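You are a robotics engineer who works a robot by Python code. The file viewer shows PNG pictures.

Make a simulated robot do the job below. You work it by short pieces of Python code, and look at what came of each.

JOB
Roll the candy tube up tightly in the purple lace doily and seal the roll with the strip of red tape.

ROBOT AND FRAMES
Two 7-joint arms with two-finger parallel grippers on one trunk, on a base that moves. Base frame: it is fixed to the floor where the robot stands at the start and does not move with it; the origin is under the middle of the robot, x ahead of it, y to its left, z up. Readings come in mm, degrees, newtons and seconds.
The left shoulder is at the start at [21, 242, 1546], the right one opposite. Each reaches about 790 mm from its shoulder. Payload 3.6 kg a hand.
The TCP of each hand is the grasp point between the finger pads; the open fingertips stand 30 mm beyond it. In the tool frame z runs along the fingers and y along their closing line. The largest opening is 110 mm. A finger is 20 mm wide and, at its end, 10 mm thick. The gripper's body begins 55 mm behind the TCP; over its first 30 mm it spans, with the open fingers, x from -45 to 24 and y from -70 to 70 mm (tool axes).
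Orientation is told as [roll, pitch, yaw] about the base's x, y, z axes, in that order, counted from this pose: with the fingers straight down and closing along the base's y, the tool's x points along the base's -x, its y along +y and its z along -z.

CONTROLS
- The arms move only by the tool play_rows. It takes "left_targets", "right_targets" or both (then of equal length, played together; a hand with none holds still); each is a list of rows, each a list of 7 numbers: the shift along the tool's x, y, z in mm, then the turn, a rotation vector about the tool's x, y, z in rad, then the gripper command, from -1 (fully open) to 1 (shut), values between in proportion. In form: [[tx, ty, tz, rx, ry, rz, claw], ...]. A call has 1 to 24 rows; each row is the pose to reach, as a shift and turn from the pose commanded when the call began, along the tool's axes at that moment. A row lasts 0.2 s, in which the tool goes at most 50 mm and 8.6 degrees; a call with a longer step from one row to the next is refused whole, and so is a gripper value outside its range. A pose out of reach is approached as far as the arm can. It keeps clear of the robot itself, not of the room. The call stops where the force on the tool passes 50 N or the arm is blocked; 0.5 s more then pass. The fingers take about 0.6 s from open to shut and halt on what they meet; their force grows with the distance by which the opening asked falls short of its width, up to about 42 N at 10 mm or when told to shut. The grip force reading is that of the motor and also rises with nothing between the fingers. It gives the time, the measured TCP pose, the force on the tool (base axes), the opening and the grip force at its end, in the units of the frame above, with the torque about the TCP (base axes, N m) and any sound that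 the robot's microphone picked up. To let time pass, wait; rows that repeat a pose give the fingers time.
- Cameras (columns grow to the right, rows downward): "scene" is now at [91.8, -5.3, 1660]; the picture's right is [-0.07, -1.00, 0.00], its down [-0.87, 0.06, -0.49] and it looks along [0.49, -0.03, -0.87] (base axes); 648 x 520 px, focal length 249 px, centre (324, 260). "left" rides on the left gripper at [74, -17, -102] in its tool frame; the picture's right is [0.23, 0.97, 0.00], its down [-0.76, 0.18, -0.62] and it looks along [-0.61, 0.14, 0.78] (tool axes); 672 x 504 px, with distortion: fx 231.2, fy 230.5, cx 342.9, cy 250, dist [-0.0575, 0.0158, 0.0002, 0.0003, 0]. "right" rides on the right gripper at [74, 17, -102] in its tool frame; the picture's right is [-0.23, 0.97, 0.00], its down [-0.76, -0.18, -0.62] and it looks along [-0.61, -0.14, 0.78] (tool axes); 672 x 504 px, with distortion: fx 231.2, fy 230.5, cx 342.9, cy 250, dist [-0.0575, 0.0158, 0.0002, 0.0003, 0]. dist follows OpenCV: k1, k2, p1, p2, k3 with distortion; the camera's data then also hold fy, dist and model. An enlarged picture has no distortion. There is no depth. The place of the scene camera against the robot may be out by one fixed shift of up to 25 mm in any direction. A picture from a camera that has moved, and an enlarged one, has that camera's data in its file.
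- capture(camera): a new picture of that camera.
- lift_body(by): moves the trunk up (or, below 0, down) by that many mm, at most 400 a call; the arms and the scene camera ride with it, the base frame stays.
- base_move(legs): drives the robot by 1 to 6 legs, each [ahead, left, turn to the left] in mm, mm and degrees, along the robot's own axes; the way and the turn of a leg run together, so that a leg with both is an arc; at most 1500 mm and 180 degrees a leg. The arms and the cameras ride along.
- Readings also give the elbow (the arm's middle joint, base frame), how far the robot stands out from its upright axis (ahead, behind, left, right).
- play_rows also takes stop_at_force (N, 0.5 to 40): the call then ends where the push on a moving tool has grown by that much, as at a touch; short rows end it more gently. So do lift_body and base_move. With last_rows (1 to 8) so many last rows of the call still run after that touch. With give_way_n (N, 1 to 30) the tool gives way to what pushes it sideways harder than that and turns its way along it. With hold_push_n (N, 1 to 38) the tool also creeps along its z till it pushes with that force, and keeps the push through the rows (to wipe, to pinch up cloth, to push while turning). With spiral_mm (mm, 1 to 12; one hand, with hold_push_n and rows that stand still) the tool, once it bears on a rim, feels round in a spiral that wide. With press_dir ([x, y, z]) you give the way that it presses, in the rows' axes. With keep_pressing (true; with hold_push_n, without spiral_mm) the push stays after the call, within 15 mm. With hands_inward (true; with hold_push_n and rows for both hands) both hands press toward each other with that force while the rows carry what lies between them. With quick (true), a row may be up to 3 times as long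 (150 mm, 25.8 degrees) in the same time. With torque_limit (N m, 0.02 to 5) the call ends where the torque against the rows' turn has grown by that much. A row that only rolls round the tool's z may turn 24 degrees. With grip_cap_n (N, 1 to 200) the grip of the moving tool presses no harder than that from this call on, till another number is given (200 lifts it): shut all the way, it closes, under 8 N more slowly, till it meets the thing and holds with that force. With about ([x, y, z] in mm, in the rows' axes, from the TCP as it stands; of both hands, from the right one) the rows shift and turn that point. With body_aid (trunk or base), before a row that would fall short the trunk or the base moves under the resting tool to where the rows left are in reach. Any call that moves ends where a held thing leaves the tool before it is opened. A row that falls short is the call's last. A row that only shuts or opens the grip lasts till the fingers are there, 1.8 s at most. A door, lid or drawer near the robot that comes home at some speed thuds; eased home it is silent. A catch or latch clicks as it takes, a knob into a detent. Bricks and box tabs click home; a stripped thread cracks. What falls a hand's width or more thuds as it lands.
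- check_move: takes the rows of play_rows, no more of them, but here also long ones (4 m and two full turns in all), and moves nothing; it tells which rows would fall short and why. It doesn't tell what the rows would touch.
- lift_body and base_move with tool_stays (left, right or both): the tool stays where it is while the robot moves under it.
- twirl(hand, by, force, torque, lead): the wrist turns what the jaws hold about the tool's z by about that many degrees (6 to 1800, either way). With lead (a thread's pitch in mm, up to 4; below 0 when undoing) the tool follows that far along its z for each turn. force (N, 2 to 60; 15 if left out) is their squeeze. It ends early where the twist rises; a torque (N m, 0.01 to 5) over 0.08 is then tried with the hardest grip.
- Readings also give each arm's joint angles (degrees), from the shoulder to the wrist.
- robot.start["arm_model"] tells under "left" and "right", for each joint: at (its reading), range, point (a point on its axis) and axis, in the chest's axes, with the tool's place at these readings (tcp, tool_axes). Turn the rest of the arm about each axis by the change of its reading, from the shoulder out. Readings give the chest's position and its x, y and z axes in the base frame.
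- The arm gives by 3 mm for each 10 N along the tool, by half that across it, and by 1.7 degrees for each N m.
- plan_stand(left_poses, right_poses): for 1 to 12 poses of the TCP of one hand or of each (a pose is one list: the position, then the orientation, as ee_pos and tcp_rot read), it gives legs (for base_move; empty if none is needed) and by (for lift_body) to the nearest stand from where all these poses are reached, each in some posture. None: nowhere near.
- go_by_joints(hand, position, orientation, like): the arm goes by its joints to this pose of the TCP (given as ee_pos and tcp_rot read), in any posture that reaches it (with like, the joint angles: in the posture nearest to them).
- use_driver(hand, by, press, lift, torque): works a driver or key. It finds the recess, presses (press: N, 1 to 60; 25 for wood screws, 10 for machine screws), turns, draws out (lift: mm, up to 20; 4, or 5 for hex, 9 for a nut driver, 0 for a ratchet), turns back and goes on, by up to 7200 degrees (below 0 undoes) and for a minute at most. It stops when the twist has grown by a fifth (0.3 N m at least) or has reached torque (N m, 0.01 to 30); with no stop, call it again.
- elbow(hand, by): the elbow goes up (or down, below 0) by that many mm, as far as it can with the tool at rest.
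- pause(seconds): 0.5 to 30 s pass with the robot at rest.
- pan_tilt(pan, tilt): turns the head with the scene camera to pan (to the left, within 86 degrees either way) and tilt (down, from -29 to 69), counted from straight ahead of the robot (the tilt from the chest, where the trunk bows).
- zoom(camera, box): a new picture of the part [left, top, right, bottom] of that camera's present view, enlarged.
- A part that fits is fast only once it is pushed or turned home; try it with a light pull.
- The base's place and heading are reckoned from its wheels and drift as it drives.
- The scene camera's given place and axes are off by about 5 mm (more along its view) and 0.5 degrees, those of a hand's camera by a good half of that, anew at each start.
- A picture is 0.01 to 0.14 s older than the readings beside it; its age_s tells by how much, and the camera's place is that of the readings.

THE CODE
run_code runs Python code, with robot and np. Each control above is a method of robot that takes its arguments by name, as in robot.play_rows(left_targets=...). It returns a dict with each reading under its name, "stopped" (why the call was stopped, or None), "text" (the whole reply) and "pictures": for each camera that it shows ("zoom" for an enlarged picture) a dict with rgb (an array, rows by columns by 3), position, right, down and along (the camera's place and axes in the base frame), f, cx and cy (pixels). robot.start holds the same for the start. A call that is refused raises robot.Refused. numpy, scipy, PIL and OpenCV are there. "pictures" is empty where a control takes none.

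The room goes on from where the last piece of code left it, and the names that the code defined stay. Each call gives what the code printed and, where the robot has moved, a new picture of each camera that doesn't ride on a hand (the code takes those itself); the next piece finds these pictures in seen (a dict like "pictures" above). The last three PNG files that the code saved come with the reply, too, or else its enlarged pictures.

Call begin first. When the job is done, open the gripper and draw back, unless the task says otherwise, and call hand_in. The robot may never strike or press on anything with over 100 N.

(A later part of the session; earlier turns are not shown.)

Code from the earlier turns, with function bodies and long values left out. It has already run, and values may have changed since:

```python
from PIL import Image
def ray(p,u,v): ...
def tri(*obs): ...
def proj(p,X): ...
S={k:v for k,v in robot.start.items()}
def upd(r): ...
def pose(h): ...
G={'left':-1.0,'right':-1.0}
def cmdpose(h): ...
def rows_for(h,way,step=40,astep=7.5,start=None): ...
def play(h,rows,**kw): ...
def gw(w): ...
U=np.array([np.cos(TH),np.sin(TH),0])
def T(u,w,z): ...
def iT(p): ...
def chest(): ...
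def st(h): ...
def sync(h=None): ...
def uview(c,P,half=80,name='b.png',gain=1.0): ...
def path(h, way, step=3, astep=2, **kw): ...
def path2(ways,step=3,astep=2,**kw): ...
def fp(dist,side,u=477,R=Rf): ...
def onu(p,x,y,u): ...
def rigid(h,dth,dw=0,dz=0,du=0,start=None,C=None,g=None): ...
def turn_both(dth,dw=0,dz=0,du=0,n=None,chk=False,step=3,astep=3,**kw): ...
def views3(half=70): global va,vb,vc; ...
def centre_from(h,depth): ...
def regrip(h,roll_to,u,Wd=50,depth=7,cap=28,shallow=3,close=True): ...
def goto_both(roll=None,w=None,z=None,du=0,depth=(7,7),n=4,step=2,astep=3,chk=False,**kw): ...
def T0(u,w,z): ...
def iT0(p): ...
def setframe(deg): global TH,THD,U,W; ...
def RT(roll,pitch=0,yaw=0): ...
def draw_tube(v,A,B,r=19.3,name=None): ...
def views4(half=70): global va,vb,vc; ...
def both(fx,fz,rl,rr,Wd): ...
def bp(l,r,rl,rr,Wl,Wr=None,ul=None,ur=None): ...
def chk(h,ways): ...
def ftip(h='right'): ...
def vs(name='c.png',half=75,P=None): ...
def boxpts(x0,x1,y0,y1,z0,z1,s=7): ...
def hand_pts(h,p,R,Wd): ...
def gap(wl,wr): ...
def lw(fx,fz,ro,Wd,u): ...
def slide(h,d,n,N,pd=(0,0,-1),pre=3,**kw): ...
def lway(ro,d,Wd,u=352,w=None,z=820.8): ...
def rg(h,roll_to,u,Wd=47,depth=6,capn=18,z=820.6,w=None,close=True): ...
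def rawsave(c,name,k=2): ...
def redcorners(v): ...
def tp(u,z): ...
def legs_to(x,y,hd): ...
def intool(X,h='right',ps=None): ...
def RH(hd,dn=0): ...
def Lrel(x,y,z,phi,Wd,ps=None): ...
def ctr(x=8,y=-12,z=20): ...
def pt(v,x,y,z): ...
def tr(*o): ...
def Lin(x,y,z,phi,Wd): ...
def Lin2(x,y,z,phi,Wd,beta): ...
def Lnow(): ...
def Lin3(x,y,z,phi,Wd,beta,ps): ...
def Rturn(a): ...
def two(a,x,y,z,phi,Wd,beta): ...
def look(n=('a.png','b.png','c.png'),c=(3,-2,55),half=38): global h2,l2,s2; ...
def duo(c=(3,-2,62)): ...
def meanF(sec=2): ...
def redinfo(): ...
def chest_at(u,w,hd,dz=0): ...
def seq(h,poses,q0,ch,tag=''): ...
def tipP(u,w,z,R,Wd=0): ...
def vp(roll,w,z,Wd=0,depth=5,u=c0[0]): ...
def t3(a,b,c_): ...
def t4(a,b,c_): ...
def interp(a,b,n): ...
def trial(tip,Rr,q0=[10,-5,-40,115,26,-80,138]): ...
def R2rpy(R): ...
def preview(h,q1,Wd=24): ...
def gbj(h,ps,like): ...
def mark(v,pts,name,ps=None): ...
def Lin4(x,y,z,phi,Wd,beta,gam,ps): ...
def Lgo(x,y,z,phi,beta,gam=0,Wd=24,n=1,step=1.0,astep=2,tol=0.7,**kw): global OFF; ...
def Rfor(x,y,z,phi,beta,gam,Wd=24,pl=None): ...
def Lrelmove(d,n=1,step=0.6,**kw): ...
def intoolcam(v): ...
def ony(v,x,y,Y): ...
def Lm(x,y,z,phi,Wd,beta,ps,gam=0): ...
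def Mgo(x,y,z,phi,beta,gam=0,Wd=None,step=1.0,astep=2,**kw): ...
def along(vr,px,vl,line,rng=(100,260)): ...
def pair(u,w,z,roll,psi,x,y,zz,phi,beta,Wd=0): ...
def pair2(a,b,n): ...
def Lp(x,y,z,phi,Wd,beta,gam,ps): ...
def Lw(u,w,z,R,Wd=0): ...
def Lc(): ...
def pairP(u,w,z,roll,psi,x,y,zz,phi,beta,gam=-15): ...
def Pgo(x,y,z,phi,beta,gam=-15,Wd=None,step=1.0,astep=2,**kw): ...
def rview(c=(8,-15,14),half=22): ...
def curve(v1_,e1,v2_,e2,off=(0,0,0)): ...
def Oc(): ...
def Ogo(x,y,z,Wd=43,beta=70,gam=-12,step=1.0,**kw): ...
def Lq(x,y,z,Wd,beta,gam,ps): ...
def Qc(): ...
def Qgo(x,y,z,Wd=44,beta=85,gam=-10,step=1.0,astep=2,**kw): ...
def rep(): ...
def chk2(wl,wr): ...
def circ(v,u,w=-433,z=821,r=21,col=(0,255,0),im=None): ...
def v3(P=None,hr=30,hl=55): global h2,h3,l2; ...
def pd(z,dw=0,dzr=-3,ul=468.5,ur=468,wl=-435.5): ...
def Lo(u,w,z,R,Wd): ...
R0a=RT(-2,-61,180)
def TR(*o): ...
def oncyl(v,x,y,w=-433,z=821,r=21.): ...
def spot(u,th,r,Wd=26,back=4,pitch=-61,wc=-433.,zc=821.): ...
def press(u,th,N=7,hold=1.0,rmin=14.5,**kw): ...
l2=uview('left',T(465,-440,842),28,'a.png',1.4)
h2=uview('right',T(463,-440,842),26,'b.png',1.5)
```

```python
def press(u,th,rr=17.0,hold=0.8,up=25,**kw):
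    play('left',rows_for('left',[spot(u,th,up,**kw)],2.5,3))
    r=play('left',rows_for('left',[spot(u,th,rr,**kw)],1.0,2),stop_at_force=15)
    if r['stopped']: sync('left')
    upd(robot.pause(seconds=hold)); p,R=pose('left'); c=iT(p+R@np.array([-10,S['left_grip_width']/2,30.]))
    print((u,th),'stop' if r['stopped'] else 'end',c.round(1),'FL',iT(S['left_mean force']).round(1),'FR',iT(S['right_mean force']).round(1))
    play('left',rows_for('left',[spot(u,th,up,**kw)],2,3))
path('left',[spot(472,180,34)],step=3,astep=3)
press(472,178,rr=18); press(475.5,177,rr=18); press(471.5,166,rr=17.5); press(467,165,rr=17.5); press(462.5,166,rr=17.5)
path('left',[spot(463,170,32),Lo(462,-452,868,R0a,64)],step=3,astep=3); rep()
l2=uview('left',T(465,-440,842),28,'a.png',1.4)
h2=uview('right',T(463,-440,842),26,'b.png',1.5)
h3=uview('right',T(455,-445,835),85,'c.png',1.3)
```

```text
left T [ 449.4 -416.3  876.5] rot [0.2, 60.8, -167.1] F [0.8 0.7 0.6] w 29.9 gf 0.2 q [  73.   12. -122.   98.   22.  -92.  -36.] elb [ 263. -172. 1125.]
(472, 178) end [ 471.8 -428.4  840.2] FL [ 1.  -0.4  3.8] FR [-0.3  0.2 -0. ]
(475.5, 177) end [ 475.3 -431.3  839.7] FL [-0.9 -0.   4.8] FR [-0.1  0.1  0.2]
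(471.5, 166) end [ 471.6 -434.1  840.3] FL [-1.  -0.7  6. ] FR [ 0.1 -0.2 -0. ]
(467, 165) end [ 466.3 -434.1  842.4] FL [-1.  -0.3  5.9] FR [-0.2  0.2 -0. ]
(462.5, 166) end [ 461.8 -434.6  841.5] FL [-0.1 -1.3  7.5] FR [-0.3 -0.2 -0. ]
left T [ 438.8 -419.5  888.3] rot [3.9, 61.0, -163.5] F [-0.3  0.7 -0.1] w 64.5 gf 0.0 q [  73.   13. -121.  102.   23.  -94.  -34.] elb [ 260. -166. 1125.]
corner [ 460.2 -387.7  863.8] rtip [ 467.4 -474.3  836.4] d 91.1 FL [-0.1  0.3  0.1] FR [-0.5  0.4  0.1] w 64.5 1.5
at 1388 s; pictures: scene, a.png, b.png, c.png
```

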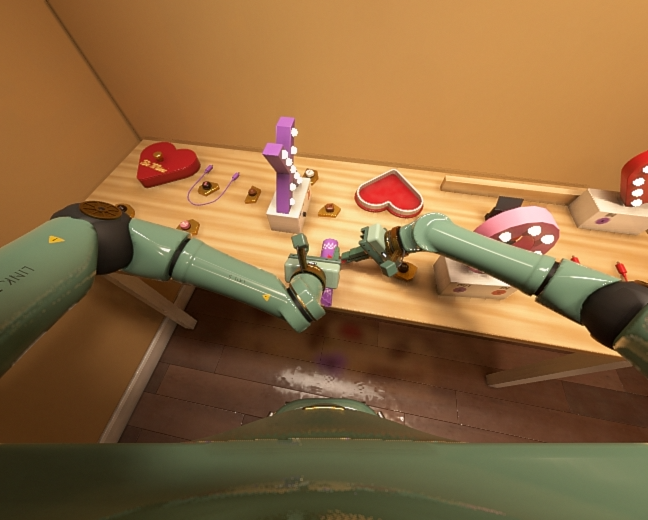

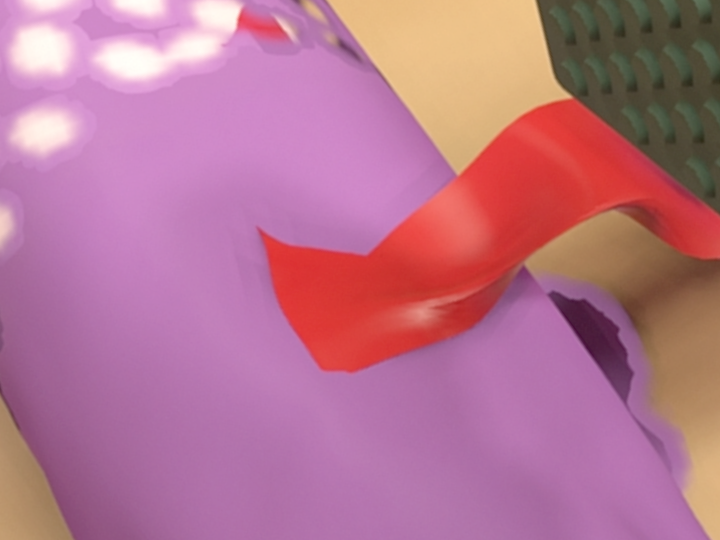

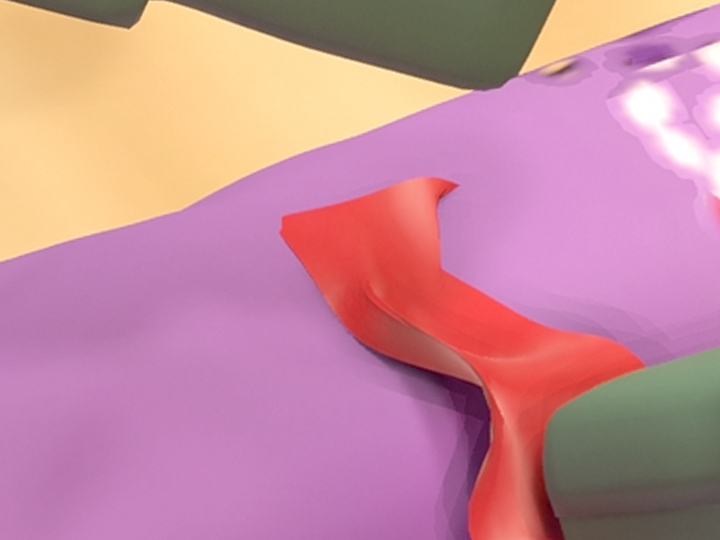

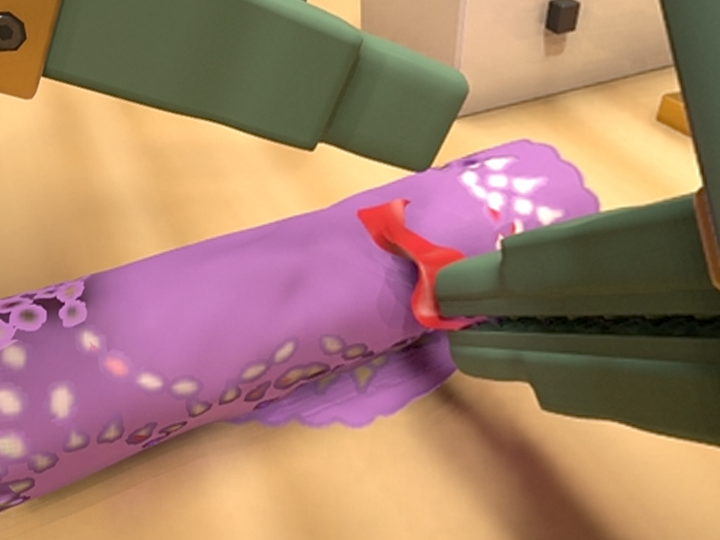

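```python
WC,ZC=-433.,821.
def Ls(u,y,d,roll,Wd=None,pitch=-50,yo=23.,wc=None,zc=None):
    """lowest corner of the -w pad at (y,d) in the rolled frame; other pad at +yo"""
    wc=WC if wc is None else wc; zc=ZC if zc is None else zc
    Wd=(yo-y) if Wd is None else Wd
    R=RT(roll,pitch); a=np.radians(roll)
    P=T(u,wc+y*np.cos(a)+d*np.sin(a),zc+y*np.sin(a)-d*np.cos(a))
    return (P-R@np.array([10,-Wd/2,30.]),R,gw(Wd))
wr=(*cmdpose('right'),1.0)
for wr_ in (wr,tipP(471,-468,852,RT(50,0,0))):
  for a in [(463,-42,-18,28),(463,-42,-2.4,28),(463,-24,5,28),(443,-21,7,28),(452,-40,-2,28),(452,-36,3,20),(443,-21,7,0),(443,-21,7,-17),(443,-21,7,-40)]:
    wl=Ls(*a); P=np.array([iT(x) for x in hand_pts('left',wl[0],wl[1],(1-wl[2])*55)])
    m=P[:,0]>345; mm=m&(P[:,0]<420)
    print(a,'gap',gap(wl,wr_),'zmin on table',P[m,2].min().round(1),'box to axis',np.hypot(P[mm,1]-WC,P[mm,2]-ZC).min().round(1),'cam umax',P[P[:,2]<803,0].max().round() if (P[:,2]<803).any() else None)
  print()
sp=[tipP(410,-390,925,RT(0,-55,y)) for y in (180,225,270,315,360)]
sp2=[tipP(410,-390,925,RT(0,-55,y)) for y in (180,135,90,45,0)]
tl=[Ls(440,-42,-60,10),Ls(463,-42,-18,28),Ls(443,-21,7,28),Ls(443,-21,7,-17),Ls(443,-21,7,-40)]
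print([gap(a,wr) for a in sp],[gap(a,wr) for a in sp2])
seq('left',sp+tl,S['left_joint angles'],chest(),'A'); seq('left',sp2+tl,S['left_joint angles'],chest(),'B')
```

```text
(463, -42, -18, 28) gap 0.4 zmin on table 811.5 box to axis 59.1 cam umax None
(463, -42, -2.4, 28) gap 1.2 zmin on table 797.8 box to axis 45.1 cam umax 466.0
(463, -24, 5, 28) gap 3.3 zmin on table 799.7 box to axis 38.9 cam umax 466.0
(443, -21, 7, 28) gap 17.2 zmin on table 799.3 box to axis 25.1 cam umax 446.0
(452, -40, -2, 28) gap 3.4 zmin on table 798.4 box to axis 38.3 cam umax 455.0
(452, -36, 3, 20) gap 3.1 zmin on table 801.8 box to axis 34.4 cam umax 452.0
(443, -21, 7, 0) gap 10.5 zmin on table 814.0 box to axis 25.1 cam umax None
(443, -21, 7, -17) gap 8.2 zmin on table 804.1 box to axis 25.1 cam umax None
(443, -21, 7, -40) gap 12.1 zmin on table 793.1 box to axis 25.1 cam umax 453.0

(463, -42, -18, 28) gap 1.3 zmin on table 811.5 box to axis 59.1 cam umax None
(463, -42, -2.4, 28) gap 2.7 zmin on table 797.8 box to axis 45.1 cam umax 466.0
(463, -24, 5, 28) gap 8.3 zmin on table 799.7 box to axis 38.9 cam umax 466.0
(443, -21, 7, 28) gap 22.1 zmin on table 799.3 box to axis 25.1 cam umax 446.0
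(452, -40, -2, 28) gap 8.1 zmin on table 798.4 box to axis 38.3 cam umax 455.0
(452, -36, 3, 20) gap 14.4 zmin on table 801.8 box to axis 34.4 cam umax 452.0
(443, -21, 7, 0) gap 16.8 zmin on table 814.0 box to axis 25.1 cam umax None
(443, -21, 7, -17) gap 14.2 zmin on table 804.1 box to axis 25.1 cam umax None
(443, -21, 7, -40) gap 14.7 zmin on table 793.1 box to axis 25.1 cam umax 453.0

[96.1, 87.9, 99.1, 87.8, 96.1] [96.1, 98.5, 99.1, 97.4, 96.1]
A
  [77, 22, -117, 123, 36, -107, -36] e0 m21@4 elb[253, -120, 1153] wr[230, -390, 1051]
  [64, 27, -103, 123, 30, -106, -5] e0 m21@4 elb[215, -105, 1100] wr[230, -390, 1051]
  [50, 28, -89, 123, 24, -104, 26] e0 m21@4 elb[173, -106, 1053] wr[230, -390, 1051]
  [36, 27, -75, 123, 17, -101, 56] e0 m21@4 elb[128, -122, 1011] wr[230, -390, 1051]
  [22, 21, -61, 123, 10, -95, 84] e0 m21@4 elb[79, -155, 975] wr[230, -390, 1051]
  [28, 5, -65, 101, 8, -101, 82] e0 m28@2 elb[123, -240, 973] wr[278, -479, 1025]
  [32, -2, -72, 80, 1, -101, 81] e0 m21@2 elb[148, -275, 985] wr[301, -520, 964]
  [30, 2, -73, 84, 0, -101, 83] e0 m25@2 elb[132, -253, 976] wr[281, -499, 947]
  [27, 19, -66, 99, 5, -63, 93] e0 m42@2 elb[102, -164, 980] wr[281, -390, 957]
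  [23, 24, -61, 97, 2, -35, 97] e0 m47@2 elb[79, -140, 981] wr[281, -341, 929]
B
  [77, 22, -117, 123, 36, -107, -36] e0 m21@4 elb[253, -120, 1153] wr[230, -390, 1051]
  [90, 14, -131, 123, 42, -105, -66] e0 m16@3 elb[285, -155, 1211] wr[230, -390, 1051]
  [101, 2, -142, 123, 46, -100, -97] e0 m5@3 elb[303, -212, 1267] wr[230, -390, 1051]
  [103, 0, -144, 123, 47, -99, -140] e0 m3@3 elb[304, -222, 1275] wr[230, -390, 1051]
  [101, -5, -144, 123, 57, -112, -169] e33 m3@3 elb[307, -254, 1267] wr[208, -411, 1045]
  [97, -19, -144, 108, 67, -110, -169] e75 m3@3 elb[299, -329, 1244] wr[221, -482, 1011]
  [79, -20, -144, 91, 84, -143, -169] e120 m3@3 elb[279, -336, 1152] wr[207, -518, 939]
  [75, -17, -144, 92, 84, -146, -169] e110 m3@3 elb[276, -321, 1135] wr[197, -505, 927]
  [83, 1, -144, 99, 21, -84, -169] e44 m3@3 elb[292, -221, 1170] wr[259, -400, 945]
  [82, 11, -144, 97, -8, -64, -161] e0 m3@3 elb[279, -171, 1163] wr[281, -341, 929]
at 1388 s; pictures: none, as the robot has not moved
```

```python
g_=gw(64)
spA=[(p,R,g_) for p,R,_ in sp]
r=path('left',spA[:1],step=8,astep=4); rep()
r=path('left',spA[1:],step=8,astep=6); rep()
h3=uview('right',T(455,-445,835),85,'c.png',1.3)
```

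```text
left T [ 386.2 -390.4  941.4] rot [0.6, 55.0, -166.7] F [ 0.5  0.3 -0.5] w 64.5 gf 0.1 q [  77.   23. -117.  123.   36. -106.  -37.] elb [ 254. -119. 1155.]
corner [ 406.1 -357.6  915.6] rtip [ 469.  -473.6  836.1] d 154.0 FL [-0.1  0.1  0.4] FR [-0.   0.3  0.2] w 64.5 1.5
left T [ 384.4 -390.2  941.2] rot [-0.6, -55.1, 13.5] F [-1.  -0.5  0.6] w 64.5 gf 0.1 q [ 23.  22. -61. 123.  10. -95.  85.] elb [  79. -154.  977.]
corner [ 414.8 -422.5  932.4] rtip [ 469.  -473.7  836.1] d 121.8 FL [-0.3 -0.2  0.2] FR [ 0.  -0.1  0.1] w 64.5 1.5
at 1399 s; pictures: scene, c.png
```

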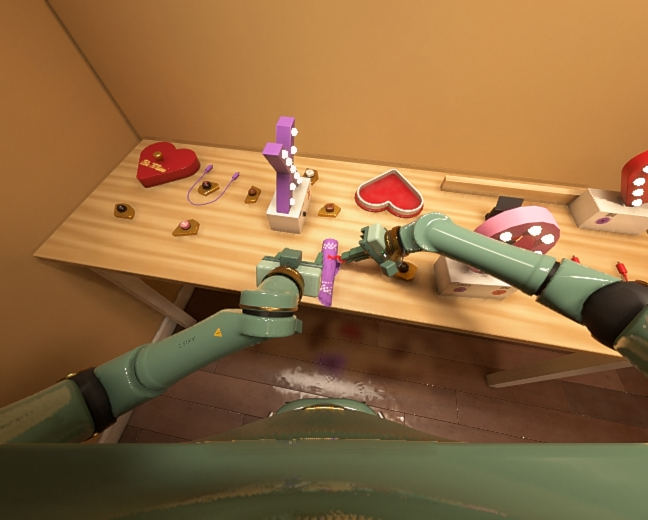

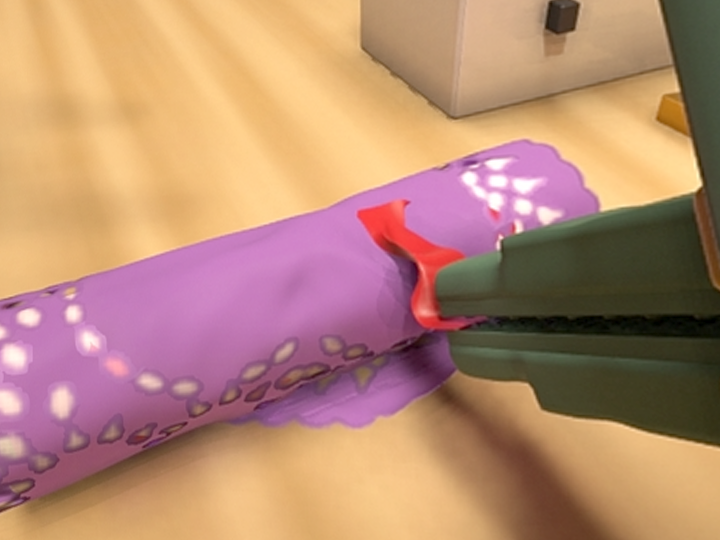

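```python
w1=Ls(420,-42,-62,10,Wd=76); w2=Ls(430,-44,-22,22,Wd=76)
print(gap(w1,wr),gap(w2,wr))
r=path('left',[w1,w2],step=6,astep=4,stop_at_force=5); rep()
l2=uview('left',T(455,-452,818),42,'a.png',1.4)
h2=uview('right',T(450,-458,810),45,'b.png',1.4)
s2=uview('scene',T(440,-450,820),100,'c.png',1.3)
print(iT(l2['position']).round())
```

```text
16.0 6.9
left T [ 413.2 -456.1  863.9] rot [31.9, -45.1, -10.8] F [ 0.4 -0.6  0.2] w 75.7 gf 0.0 q [  28.    3.  -71.   92.    2. -103.   83.] elb [ 120. -252.  973.]
corner [ 442.4 -486.7  838.8] rtip [ 469.  -473.7  836.2] d 29.7 FL [0.2 0.3 0. ] FR [-0.4  0.2 -0.4] w 75.7 1.5
[ 286. -475.  867.]
at 1405 s; pictures: scene, a.png, b.png, c.png
```

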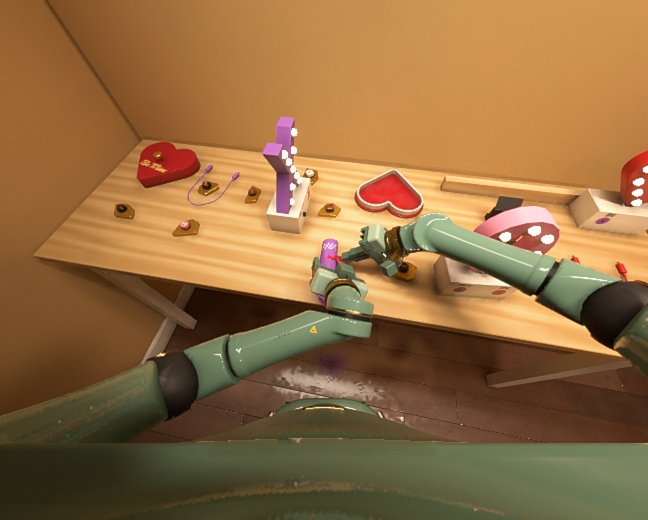

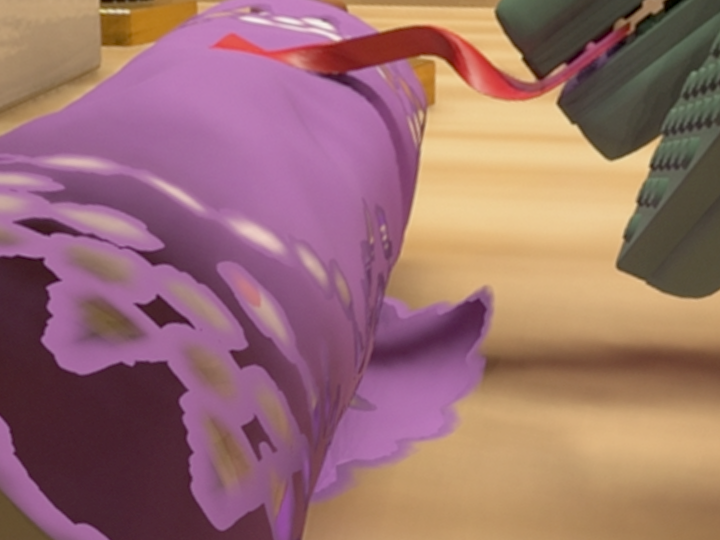

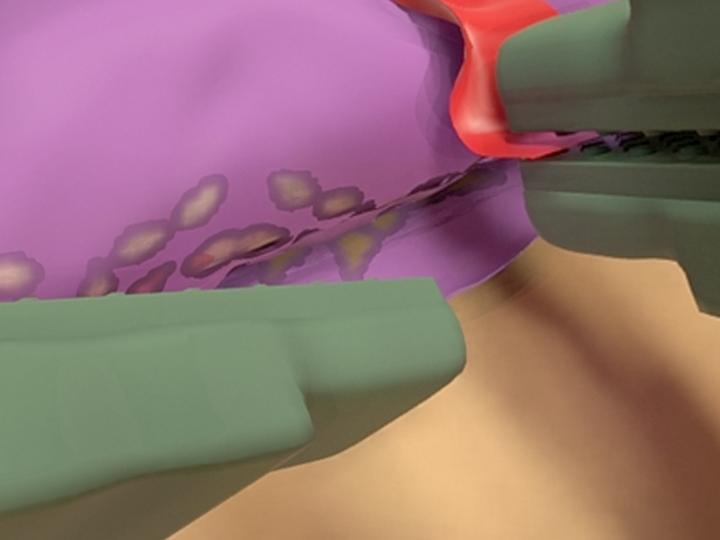

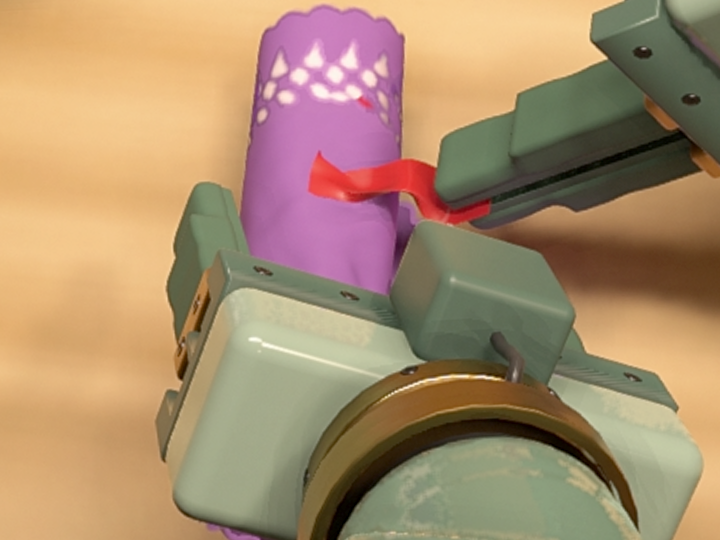

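```python
from scipy.spatial import cKDTree
def dens(P):
    P=np.array(P,float); return np.vstack([np.linspace(a,b,30) for a,b in zip(P[:-1],P[1:])])
E=dens([(228,421),(262,421),(300,427),(330,420),(365,426),(385,415),(415,408),(428,396),(445,390),(462,370)]); tr=cKDTree(E)
for x,y in [(310,503),(350,487),(354,470),(408,457),(413,443),(455,425),(456,405),(481,378),(484,340),(493,305)]:
    o,d=ray(l2,x,y); X=np.array([o+d*(u-o@U)/(d@U) for u in np.arange(410,480,0.25)]); e=tr.query(proj(h3,X))[0]; i=e.argmin()
    print((x,y),iT(X[i]).round(1),e[i].round(1))
print('tip',onu(l2,487,288,465).round(1),'pad corner',onu(l2,617,267,430).round(1), iT(pose('left')[0]+pose('left')[1]@np.array([10,-S['left_grip_width']/2,30])).round(1),'lowest',onu(l2,700,297,430).round(1))
print('flap',[onu(l2,x,y,u).round(1).tolist() for x,y,u in [(212,46,460),(330,73,459),(420,53,459),(520,100,456),(630,30,455),(425,27,474),(610,160,459),(560,102,459)]])
im=circ(l2,465); im=circ(l2,443,im=im,col=(255,255,0)); Image.fromarray(im).save('a.png')
```

```text
(310, 503) [ 427.3 -450.7  801. ] 0.3
(350, 487) [ 474.3 -448.   781.8] 0.3
(354, 470) [ 478.  -448.   782.6] 0.0
(408, 457) [ 453.3 -458.   795.6] 0.0
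(413, 443) [ 455.3 -458.4  796.6] 0.1
(455, 425) [ 446.8 -464.   802.6] 2.0
(456, 405) [ 450.  -463.8  803.7] 0.1
(481, 378) [ 448.2 -466.7  807.8] 0.2
(484, 340) [ 462.  -466.3  807.7] 0.1
(493, 305) [ 421.  -469.1  824.9] 0.2
tip [ 465.  -466.3  813.4] pad corner [ 430.  -480.6  826.5] [ 429.5 -481.   824.6] lowest [ 430.  -488.7  823.8]
flap [[460.0, -433.9, 843.1], [459.0, -447.9, 840.4], [459.0, -458.4, 842.9], [456.0, -470.0, 838.2], [455.0, -481.7, 846.4], [474.0, -457.5, 844.0], [459.0, -480.3, 831.1], [459.0, -474.4, 837.6]]
at 1405 s; pictures: a.png
```

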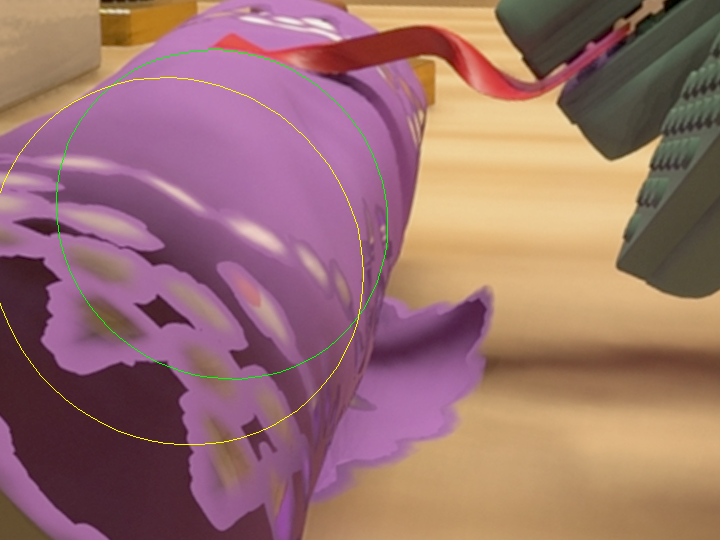

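```python
def raydist(v,x,y,w=-433.,z=821.):
    o,d=ray(v,x,y); o=iT(o); d=iT(d); n=np.array([-d[2],d[1]]); n/=np.linalg.norm(n)
    t=-((o[1]-w)*d[1]+(o[2]-z)*d[2])/(d[1]**2+d[2]**2)
    return round(float((o[1]-w)*n[0]+(o[2]-z)*n[1]),1),round(float(o[0]+t*d[0])),n.round(2).tolist()
print([raydist(s2,*p) for p in [(243,190),(248,130),(402,130),(397,200),(392,260)]])
print([raydist(l2,*p) for p in [(416,180),(385,290),(355,400),(310,490),(100,90),(40,125)]])
for wr_ in (tipP(473,-466,858,RT(50,0,0)),tipP(473,-466,858,RT(56,0,0)),tipP(473,-463,862,RT(50,0,0))):
    print([gap(Ls(*a),wr_) for a in [(440,-42,-16,22),(462,-40,3,22),(461,-31,1,22),(460,-24,3,22),(447,-22,7,28),(447,-22,7,0),(447,-22,7,-20)]])
```

```text
[(18.5, 460, [0.99, 0.13]), (19.8, 481, [0.99, 0.13]), (-24.0, 488, [1.0, 0.05]), (-24.9, 464, [1.0, 0.05]), (-25.5, 444, [1.0, 0.05])]
[(-20.0, 527, [0.91, 0.41]), (-22.4, 465, [0.93, 0.37]), (-23.9, 427, [0.94, 0.35]), (-23.2, 405, [0.93, 0.36]), (20.7, 450, [0.47, 0.88]), (20.5, 430, [0.47, 0.88])]
[9.0, 9.9, 10.6, 14.1, 22.7, 18.3, 14.6]
[11.4, 12.1, 13.4, 14.9, 23.8, 17.4, 13.4]
[9.5, 10.5, 10.8, 14.3, 22.9, 20.4, 15.1]
at 1405 s; pictures: none, as the robot has not moved
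```

```python
WC=-434.5
RRb=RT(52,0,0)
path2([(Ls(424,-43,-22,22,Wd=74),tipP(470,-473,847,RT(51,0,-1.5))),(None,tipP(472,-468.5,857,RRb))],step=1.5,astep=1.5,stop_at_force=3); rep()
l2=uview('left',T(460,-452,830),45,'a.png',1.4)
h2=uview('right',T(460,-452,830),50,'b.png',1.4)
```

```text
left T [ 406.7 -459.5  863.1] rot [32.0, -45.5, -10.8] F [-0.1  0.5  0.8] w 74.7 gf 0.0 q [  27.    3.  -71.   93.    1. -104.   84.] elb [ 118. -254.  970.]
right T [ 472.2 -493.8  876.7] rot [51.7, 0.1, 12.9] F [ 0.4  0.4 -0.8] w 1.5 gf 21.6 q [ 50.  35. -70.  84. 110. -46.  44.] elb [ 299. -862. 1072.]
corner [ 436.3 -489.6  838.5] rtip [ 472.2 -470.   858.1] d 45.4 FL [ 0.2  0.1 -0.3] FR [-0.   0.4 -0. ] w 74.7 1.5
at 1409 s; pictures: scene, a.png, b.png
```

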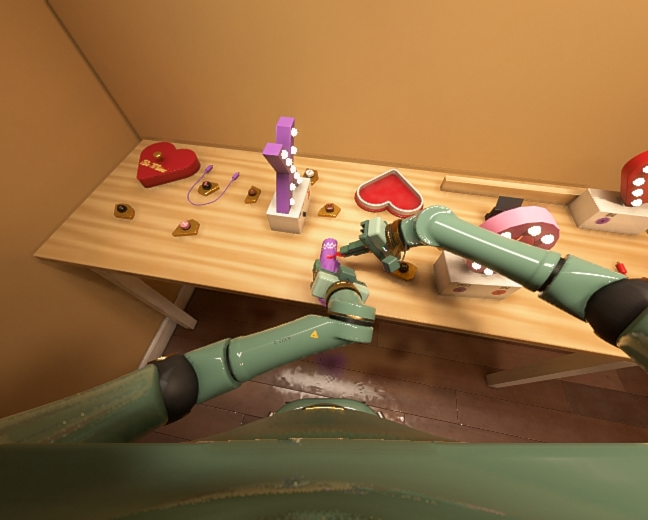

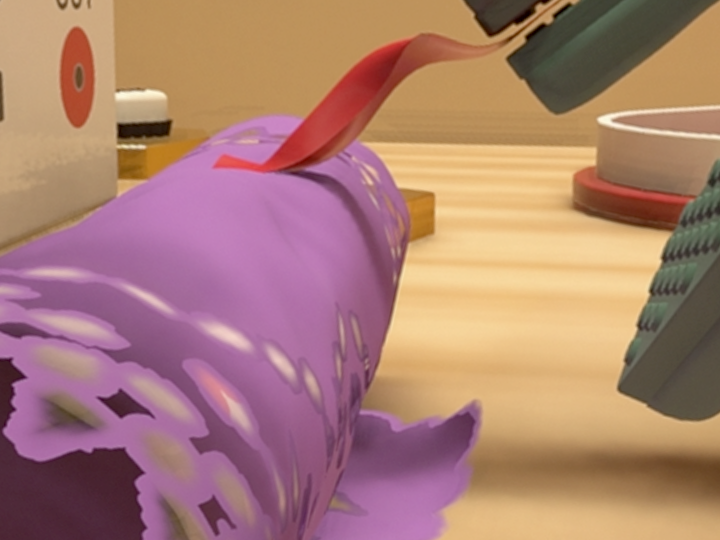

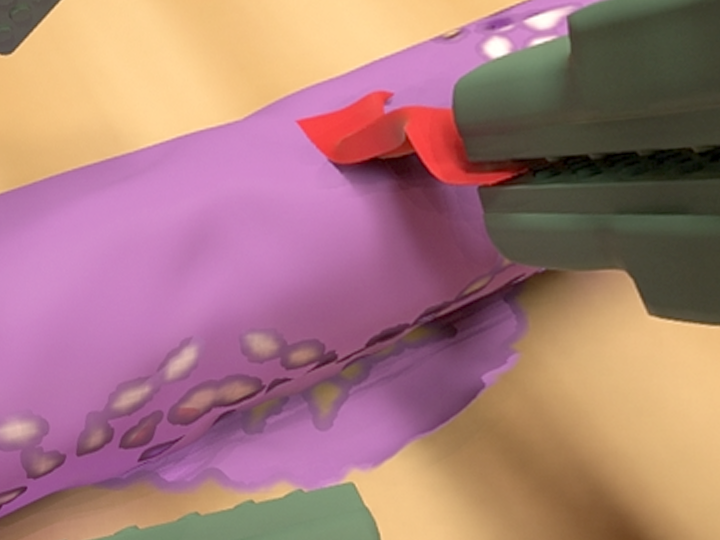

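```python
def lrep():
    upd(robot.pause(seconds=0.5)); p,R=pose('left'); Wd=S['left_grip_width']
    a=iT(p+R@np.array([10,-Wd/2,30.])); b=iT(p+R@np.array([10,Wd/2,30.])); y=iT(R[:,1]); ro=np.arctan2(y[2],y[1])
    f=lambda c:(round((c[1]-WC)*np.cos(ro)+(c[2]-ZC)*np.sin(ro),1),round((c[1]-WC)*np.sin(ro)-(c[2]-ZC)*np.cos(ro),1))
    print('pad corner',a.round(1),'yd',[float(x) for x in f(a)],'other',[float(x) for x in f(b)],'roll',round(np.degrees(ro),1),'W',Wd,S['left_grip_force'],'FL',iT(S['left_mean force']).round(1),'FR',iT(S['right_mean force']).round(1))
def v2(n=('a.png','b.png'),P=None,hl=42,hr=45):
    global l2,h2
    P=T(458,-452,822) if P is None else P
    l2=uview('left',P,hl,n[0],1.4); h2=uview('right',P,hr,n[1],1.4)
r=path('left',[Ls(442,-42,-10,22,yo=27),Ls(461,-41,1,22,yo=26)],step=2,astep=2,stop_at_force=3); lrep(); v2()
```

```text
STOP stopped in row 22 (left hand): the force on the tool changed by as much as was asked; the commanded pose now lies on the row's line, as far along as the tool got
left T [ 441.9 -451.3  841.1] rot [32.0, -45.1, -10.8] F [-1.   0.  -0.1] w 67.6 gf 0.0 q [ 32.   2. -72.  83.   2. -96.  84.] elb [ 143. -255.  979.]
pad corner [ 458.4 -472.5  803.4] yd [-41.8, 2.1] other [25.8, 2.1] roll 22.0 W 67.6 0.1 FL [-0.6  1.   0.4] FR [0.1 0.  0.4]
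at 1415 s; pictures: scene, a.png, b.png
```

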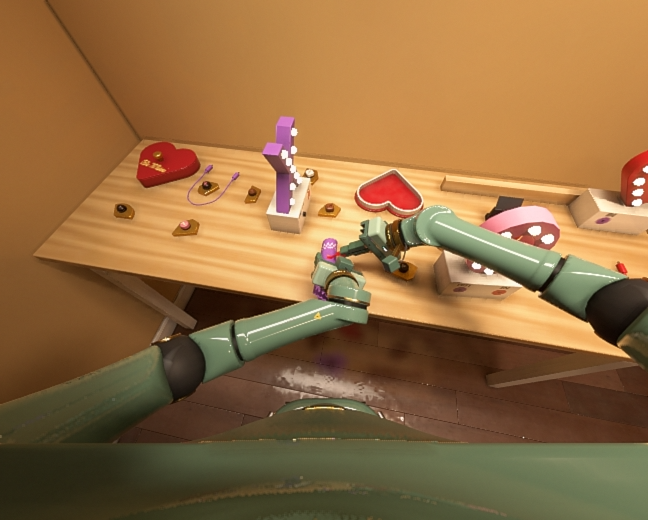

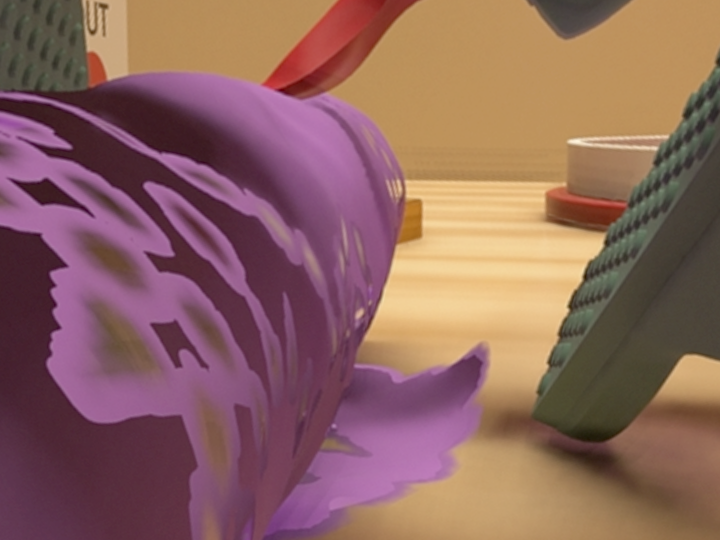

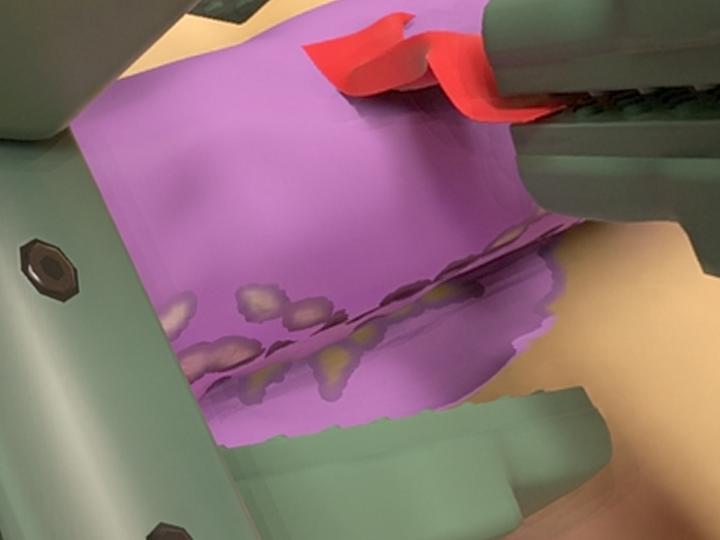

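```python
r=path('left',[Ls(460,-40,0.6,22,yo=25),Ls(460,-34.5,2.8,22,yo=24)],step=1.0,astep=2,stop_at_force=4); lrep(); v2(('a.png',None))
r=path('left',[Ls(460,-31,-0.5,22,yo=24)],step=1.0,astep=2,stop_at_force=4); lrep(); v2(('b.png','c.png'))
```

```text
left T [ 443.  -447.9  843.5] rot [32.3, -45.5, -11.3] F [-0.3  0.9 -0.4] w 59.5 gf 0.0 q [ 32.   2. -72.  84.   2. -96.  84.] elb [ 144. -247.  982.]
pad corner [ 461.  -466.4  806.2] yd [-35.1, 1.6] other [27.6, 1.6] roll 22.2 W 62.7 0.0 FL [-0.3  0.2  0.2] FR [-0.3  0.2 -0.3]
left T [ 444.8 -446.1  845.6] rot [32.3, -45.3, -11.4] F [0.1 0.5 0. ] w 55.5 gf 0.1 q [ 32.   3. -72.  84.   3. -96.  83.] elb [ 143. -250.  980.]
pad corner [ 461.3 -461.5  810.1] yd [-29.1, -0.1] other [26.4, -0.1] roll 22.1 W 55.5 0.1 FL [0.  0.1 0.4] FR [-0.   0.4 -0. ]
at 1419 s; pictures: scene, a.png, b.png, c.png
```

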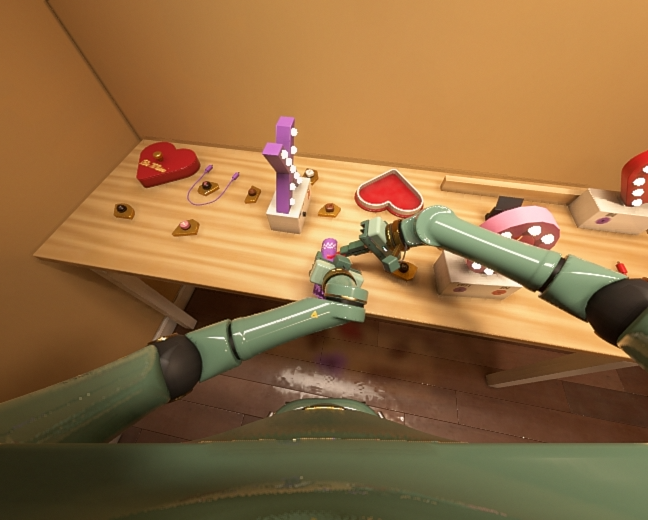

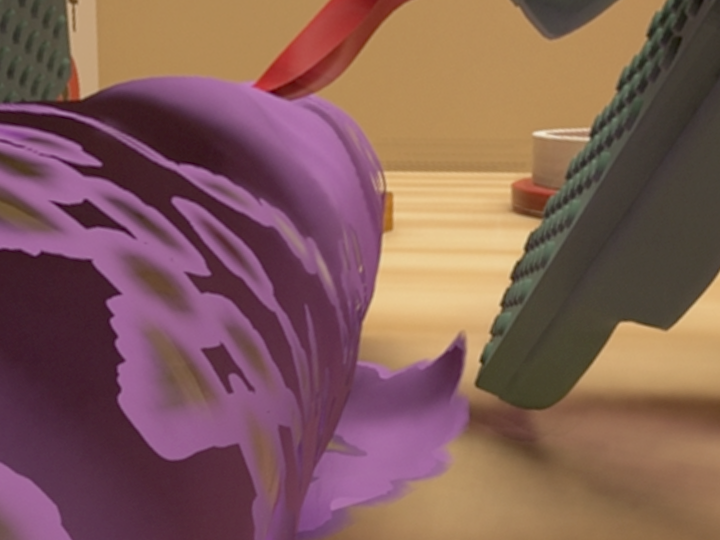

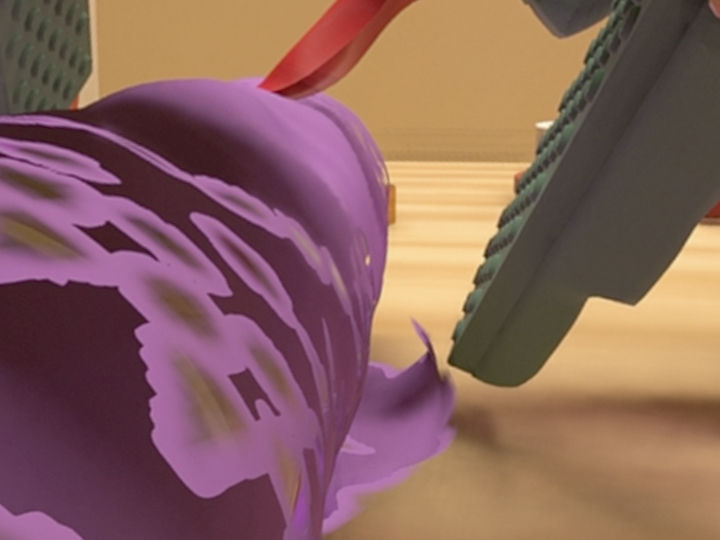

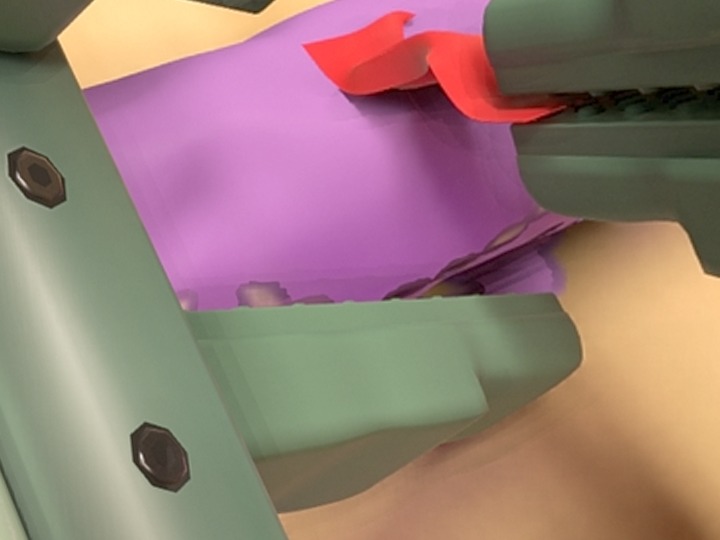

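```python
r=path('left',[Ls(460,-34.5,2.0,22,yo=24),Ls(458,-41,-2,22,yo=25)],step=1.0,astep=2,stop_at_force=4); lrep(); v2(('a.png','b.png'))
for rr_,tp in ((52,(472,-468.5,857)),(60,(474,-468.5,857)),(60,(474,-466,863))):
  for psi in (0,-20,20):
    wr_=tipP(*tp,RT(rr_,0,psi)); out=[]
    for pit in (-10,-20,-30):
        out.append([gap(Ls(uc,y,d,ro,pitch=pit),wr_) for uc,y,d,ro in [(449,-39,5,18),(449,-23,8,22),(439,-23,8,22),(449,-37,11,10)]])
    print(rr_,tp,psi,out)
```

```text
left T [ 441.2 -452.7  846. ] rot [32.3, -45.3, -11.3] F [ 0.1 -0.4 -0.5] w 67.4 gf 0.1 q [ 32.   2. -72.  84.   2. -97.  83.] elb [ 142. -254.  981.]
pad corner [ 458.4 -473.9  807.5] yd [-41.6, -2.2] other [27.6, -2.2] roll 22.1 W 69.2 0.4 FL [-0.1  0.1 -0.2] FR [-0.3 -0.1 -0.2]
52 (472, -468.5, 857) 0 [[0.5, 0.3, 0.6, 0.4], [0.4, 0.4, 0.7, 0.7], [2.1, 1.6, 6.8, 3.0]]
52 (472, -468.5, 857) -20 [[0.6, 0.3, 0.5, 0.6], [0.5, 0.2, 0.7, 0.9], [0.9, 0.6, 1.6, 5.6]]
52 (472, -468.5, 857) 20 [[0.4, 0.4, 0.6, 0.6], [0.8, 0.5, 1.1, 1.0], [0.6, 0.3, 2.0, 1.1]]
60 (474, -468.5, 857) 0 [[0.6, 0.6, 0.3, 0.1], [1.0, 0.5, 1.1, 0.8], [2.0, 3.2, 9.3, 7.3]]
60 (474, -468.5, 857) -20 [[0.4, 0.5, 0.4, 0.8], [0.6, 0.4, 1.2, 1.3], [2.7, 3.6, 3.9, 10.2]]
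60 (474, -468.5, 857) 20 [[0.4, 0.3, 0.6, 0.2], [0.4, 0.7, 1.3, 0.8], [0.7, 0.7, 1.6, 1.3]]
60 (474, -466, 863) 0 [[0.4, 0.2, 0.4, 0.6], [0.7, 0.6, 1.3, 0.9], [2.8, 2.9, 9.8, 7.9]]
60 (474, -466, 863) -20 [[0.5, 0.7, 0.3, 0.4], [0.4, 0.9, 0.2, 1.1], [0.6, 3.3, 3.1, 8.3]]
60 (474, -466, 863) 20 [[0.3, 0.4, 0.6, 0.3], [0.3, 0.7, 1.2, 0.9], [1.2, 1.5, 1.3, 2.8]]
at 1422 s; pictures: scene, a.png, b.png
```

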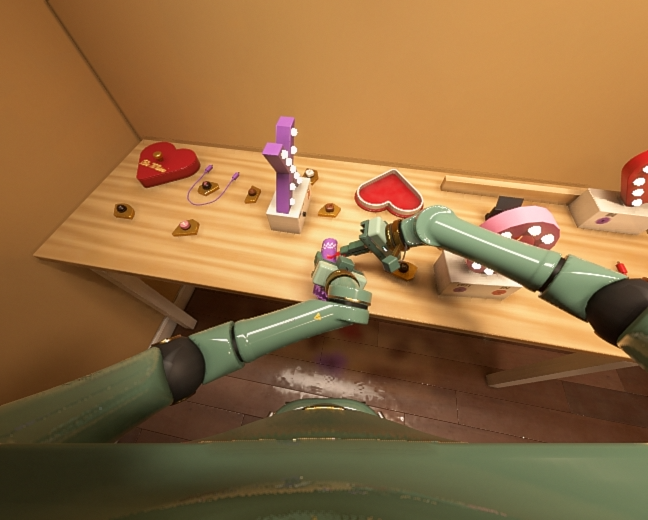

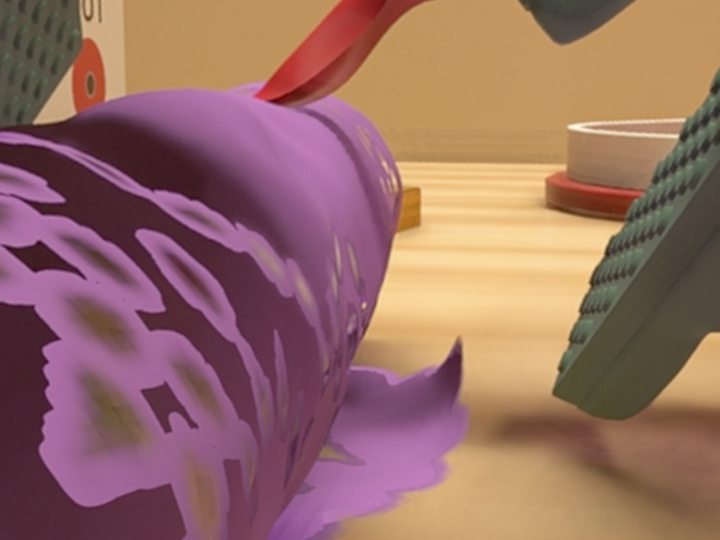

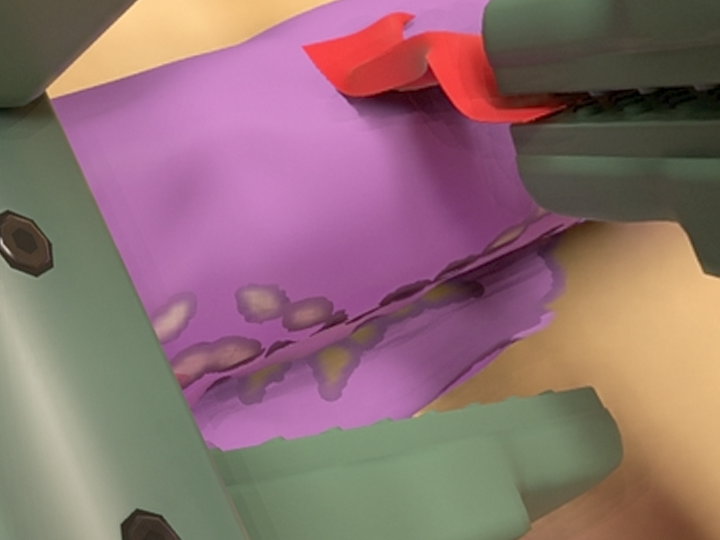

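```python
def Lq(u,w,z,roll,yo=24.,pitch=-50):
    a=np.radians(roll); y=(w-WC)*np.cos(a)+(z-ZC)*np.sin(a); d=(w-WC)*np.sin(a)-(z-ZC)*np.cos(a)
    return Ls(u,y,d,roll,pitch=pitch,yo=yo)
def boxclear(wl):
    P=np.array([iT(x) for x in hand_pts('left',wl[0],wl[1],(1-wl[2])*55)[:-1]]); 
    B=np.vstack([boxpts(-45,24,-70,70,-85,-55),boxpts(-60,40,-45,45,-200,-85),boxpts(55,95,-35,1,-135,-98)])@wl[1].T+wl[0]; B=np.array([iT(x) for x in B]); m=B[:,0]>342
    return round(float(np.hypot(B[m,1]-WC,B[m,2]-ZC).min()),1),round(float(B[m,2].min()),1)
wr=(*cmdpose('right'),1.0)
for pit in (-50,-44,-40):
    w_=Lq(454,-470,801.5,10,pitch=pit); print(pit,gap(w_,wr),boxclear(w_))
```

```text
-50 20.8 (30.9, 838.0)
-44 18.1 (38.4, 845.4)
-40 16.2 (43.1, 850.0)
at 1422 s; pictures: none, as the robot has not moved
```

```python
for rr_,tp in ((52,(472,-468.5,857)),(58,(474,-468,858))):
  wr_=tipP(*tp,RT(rr_,0,0))
  for pit in (-40,-35,-32,-28):
    print(rr_,pit,[gap(Lq(*a,pitch=pit),wr_) for a in [(453,-471,801.5,12),(453,-465,801.5,12),(453,-461,808,22),(451,-455,810,26),(447,-450,804,28)]])
```

```text
52 -40 [16.8, 17.4, 4.3, 2.3, 1.2]
52 -35 [7.5, 8.9, 4.4, 1.6, 2.0]
52 -32 [1.1, 4.1, 1.6, 2.0, 1.1]
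52 -28 [0.5, 0.7, 0.8, 0.7, 1.2]
58 -40 [18.2, 18.8, 14.3, 7.6, 3.3]
58 -35 [11.2, 13.0, 6.5, 7.5, 2.4]
58 -32 [5.8, 7.4, 2.7, 2.3, 2.9]
58 -28 [2.1, 2.4, 1.0, 1.4, 1.5]
at 1422 s; pictures: none, as the robot has not moved
```

```python
RRb=RT(58,0,0)
path2([(Lq(454,-472,808,14,yo=26,pitch=-42),tipP(473.5,-468,858,RRb))],step=1.5,astep=1.5,stop_at_force=3)
r=path('left',[Lq(454,-471,805,12,yo=26,pitch=-36)],step=1.5,astep=1.5,stop_at_force=3)
r=path('left',[Lq(454,-470.5,799,12,yo=26,pitch=-36)],step=0.6,astep=1.5,stop_at_force=2); lrep(); print(iT(cmdpose('left')[0]+cmdpose('left')[1]@np.array([10,-(1-G['left'])*27.5,30])))
v2(P=T(455,-460,812),hl=28,hr=40)
```

```text
left T [ 440.9 -447.5  843.5] rot [18.4, -41.0, 0.7] F [ 0.3  0.  -0.5] w 65.6 gf 0.0 q [ 31.   2. -65.  87.  11. -96.  80.] elb [ 143. -251.  977.]
right T [ 472.2 -493.   876. ] rot [57.6, 0.1, 13.1] F [ 0.4  0.2 -0.2] w 1.5 gf 22.2 q [ 45.  34. -65.  82. 118. -47.  33.] elb [ 284. -858. 1057.]
left T [ 445.6 -447.   842.2] rot [14.9, -35.4, 4.3] F [ 0.   0.5 -0.3] w 65.6 gf 0.0 q [ 32.   0. -62.  85.  19. -99.  79.] elb [ 148. -258.  985.]
STOP stopped in row 9 (left hand): the force on the tool changed by as much as was asked; the commanded pose now lies on the row's line, as far along as the tool got
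left T [ 445.7 -445.5  838.6] rot [15.0, -35.4, 4.2] F [-0.1  0.3  1. ] w 65.6 gf 0.1 q [ 32.   1. -62.  84.  18. -98.  79.] elb [ 147. -254.  978.]
pad corner [ 454.5 -472.2  802. ] yd [-40.8, 10.7] other [24.7, 10.7] roll 12.1 W 65.6 0.1 FL [-0.8  0.3  0.8] FR [ 0.2 -0.1  0.1]
[ 454.53498005 -472.296891    801.98120043]
at 1429 s; pictures: scene, a.png, b.png
```

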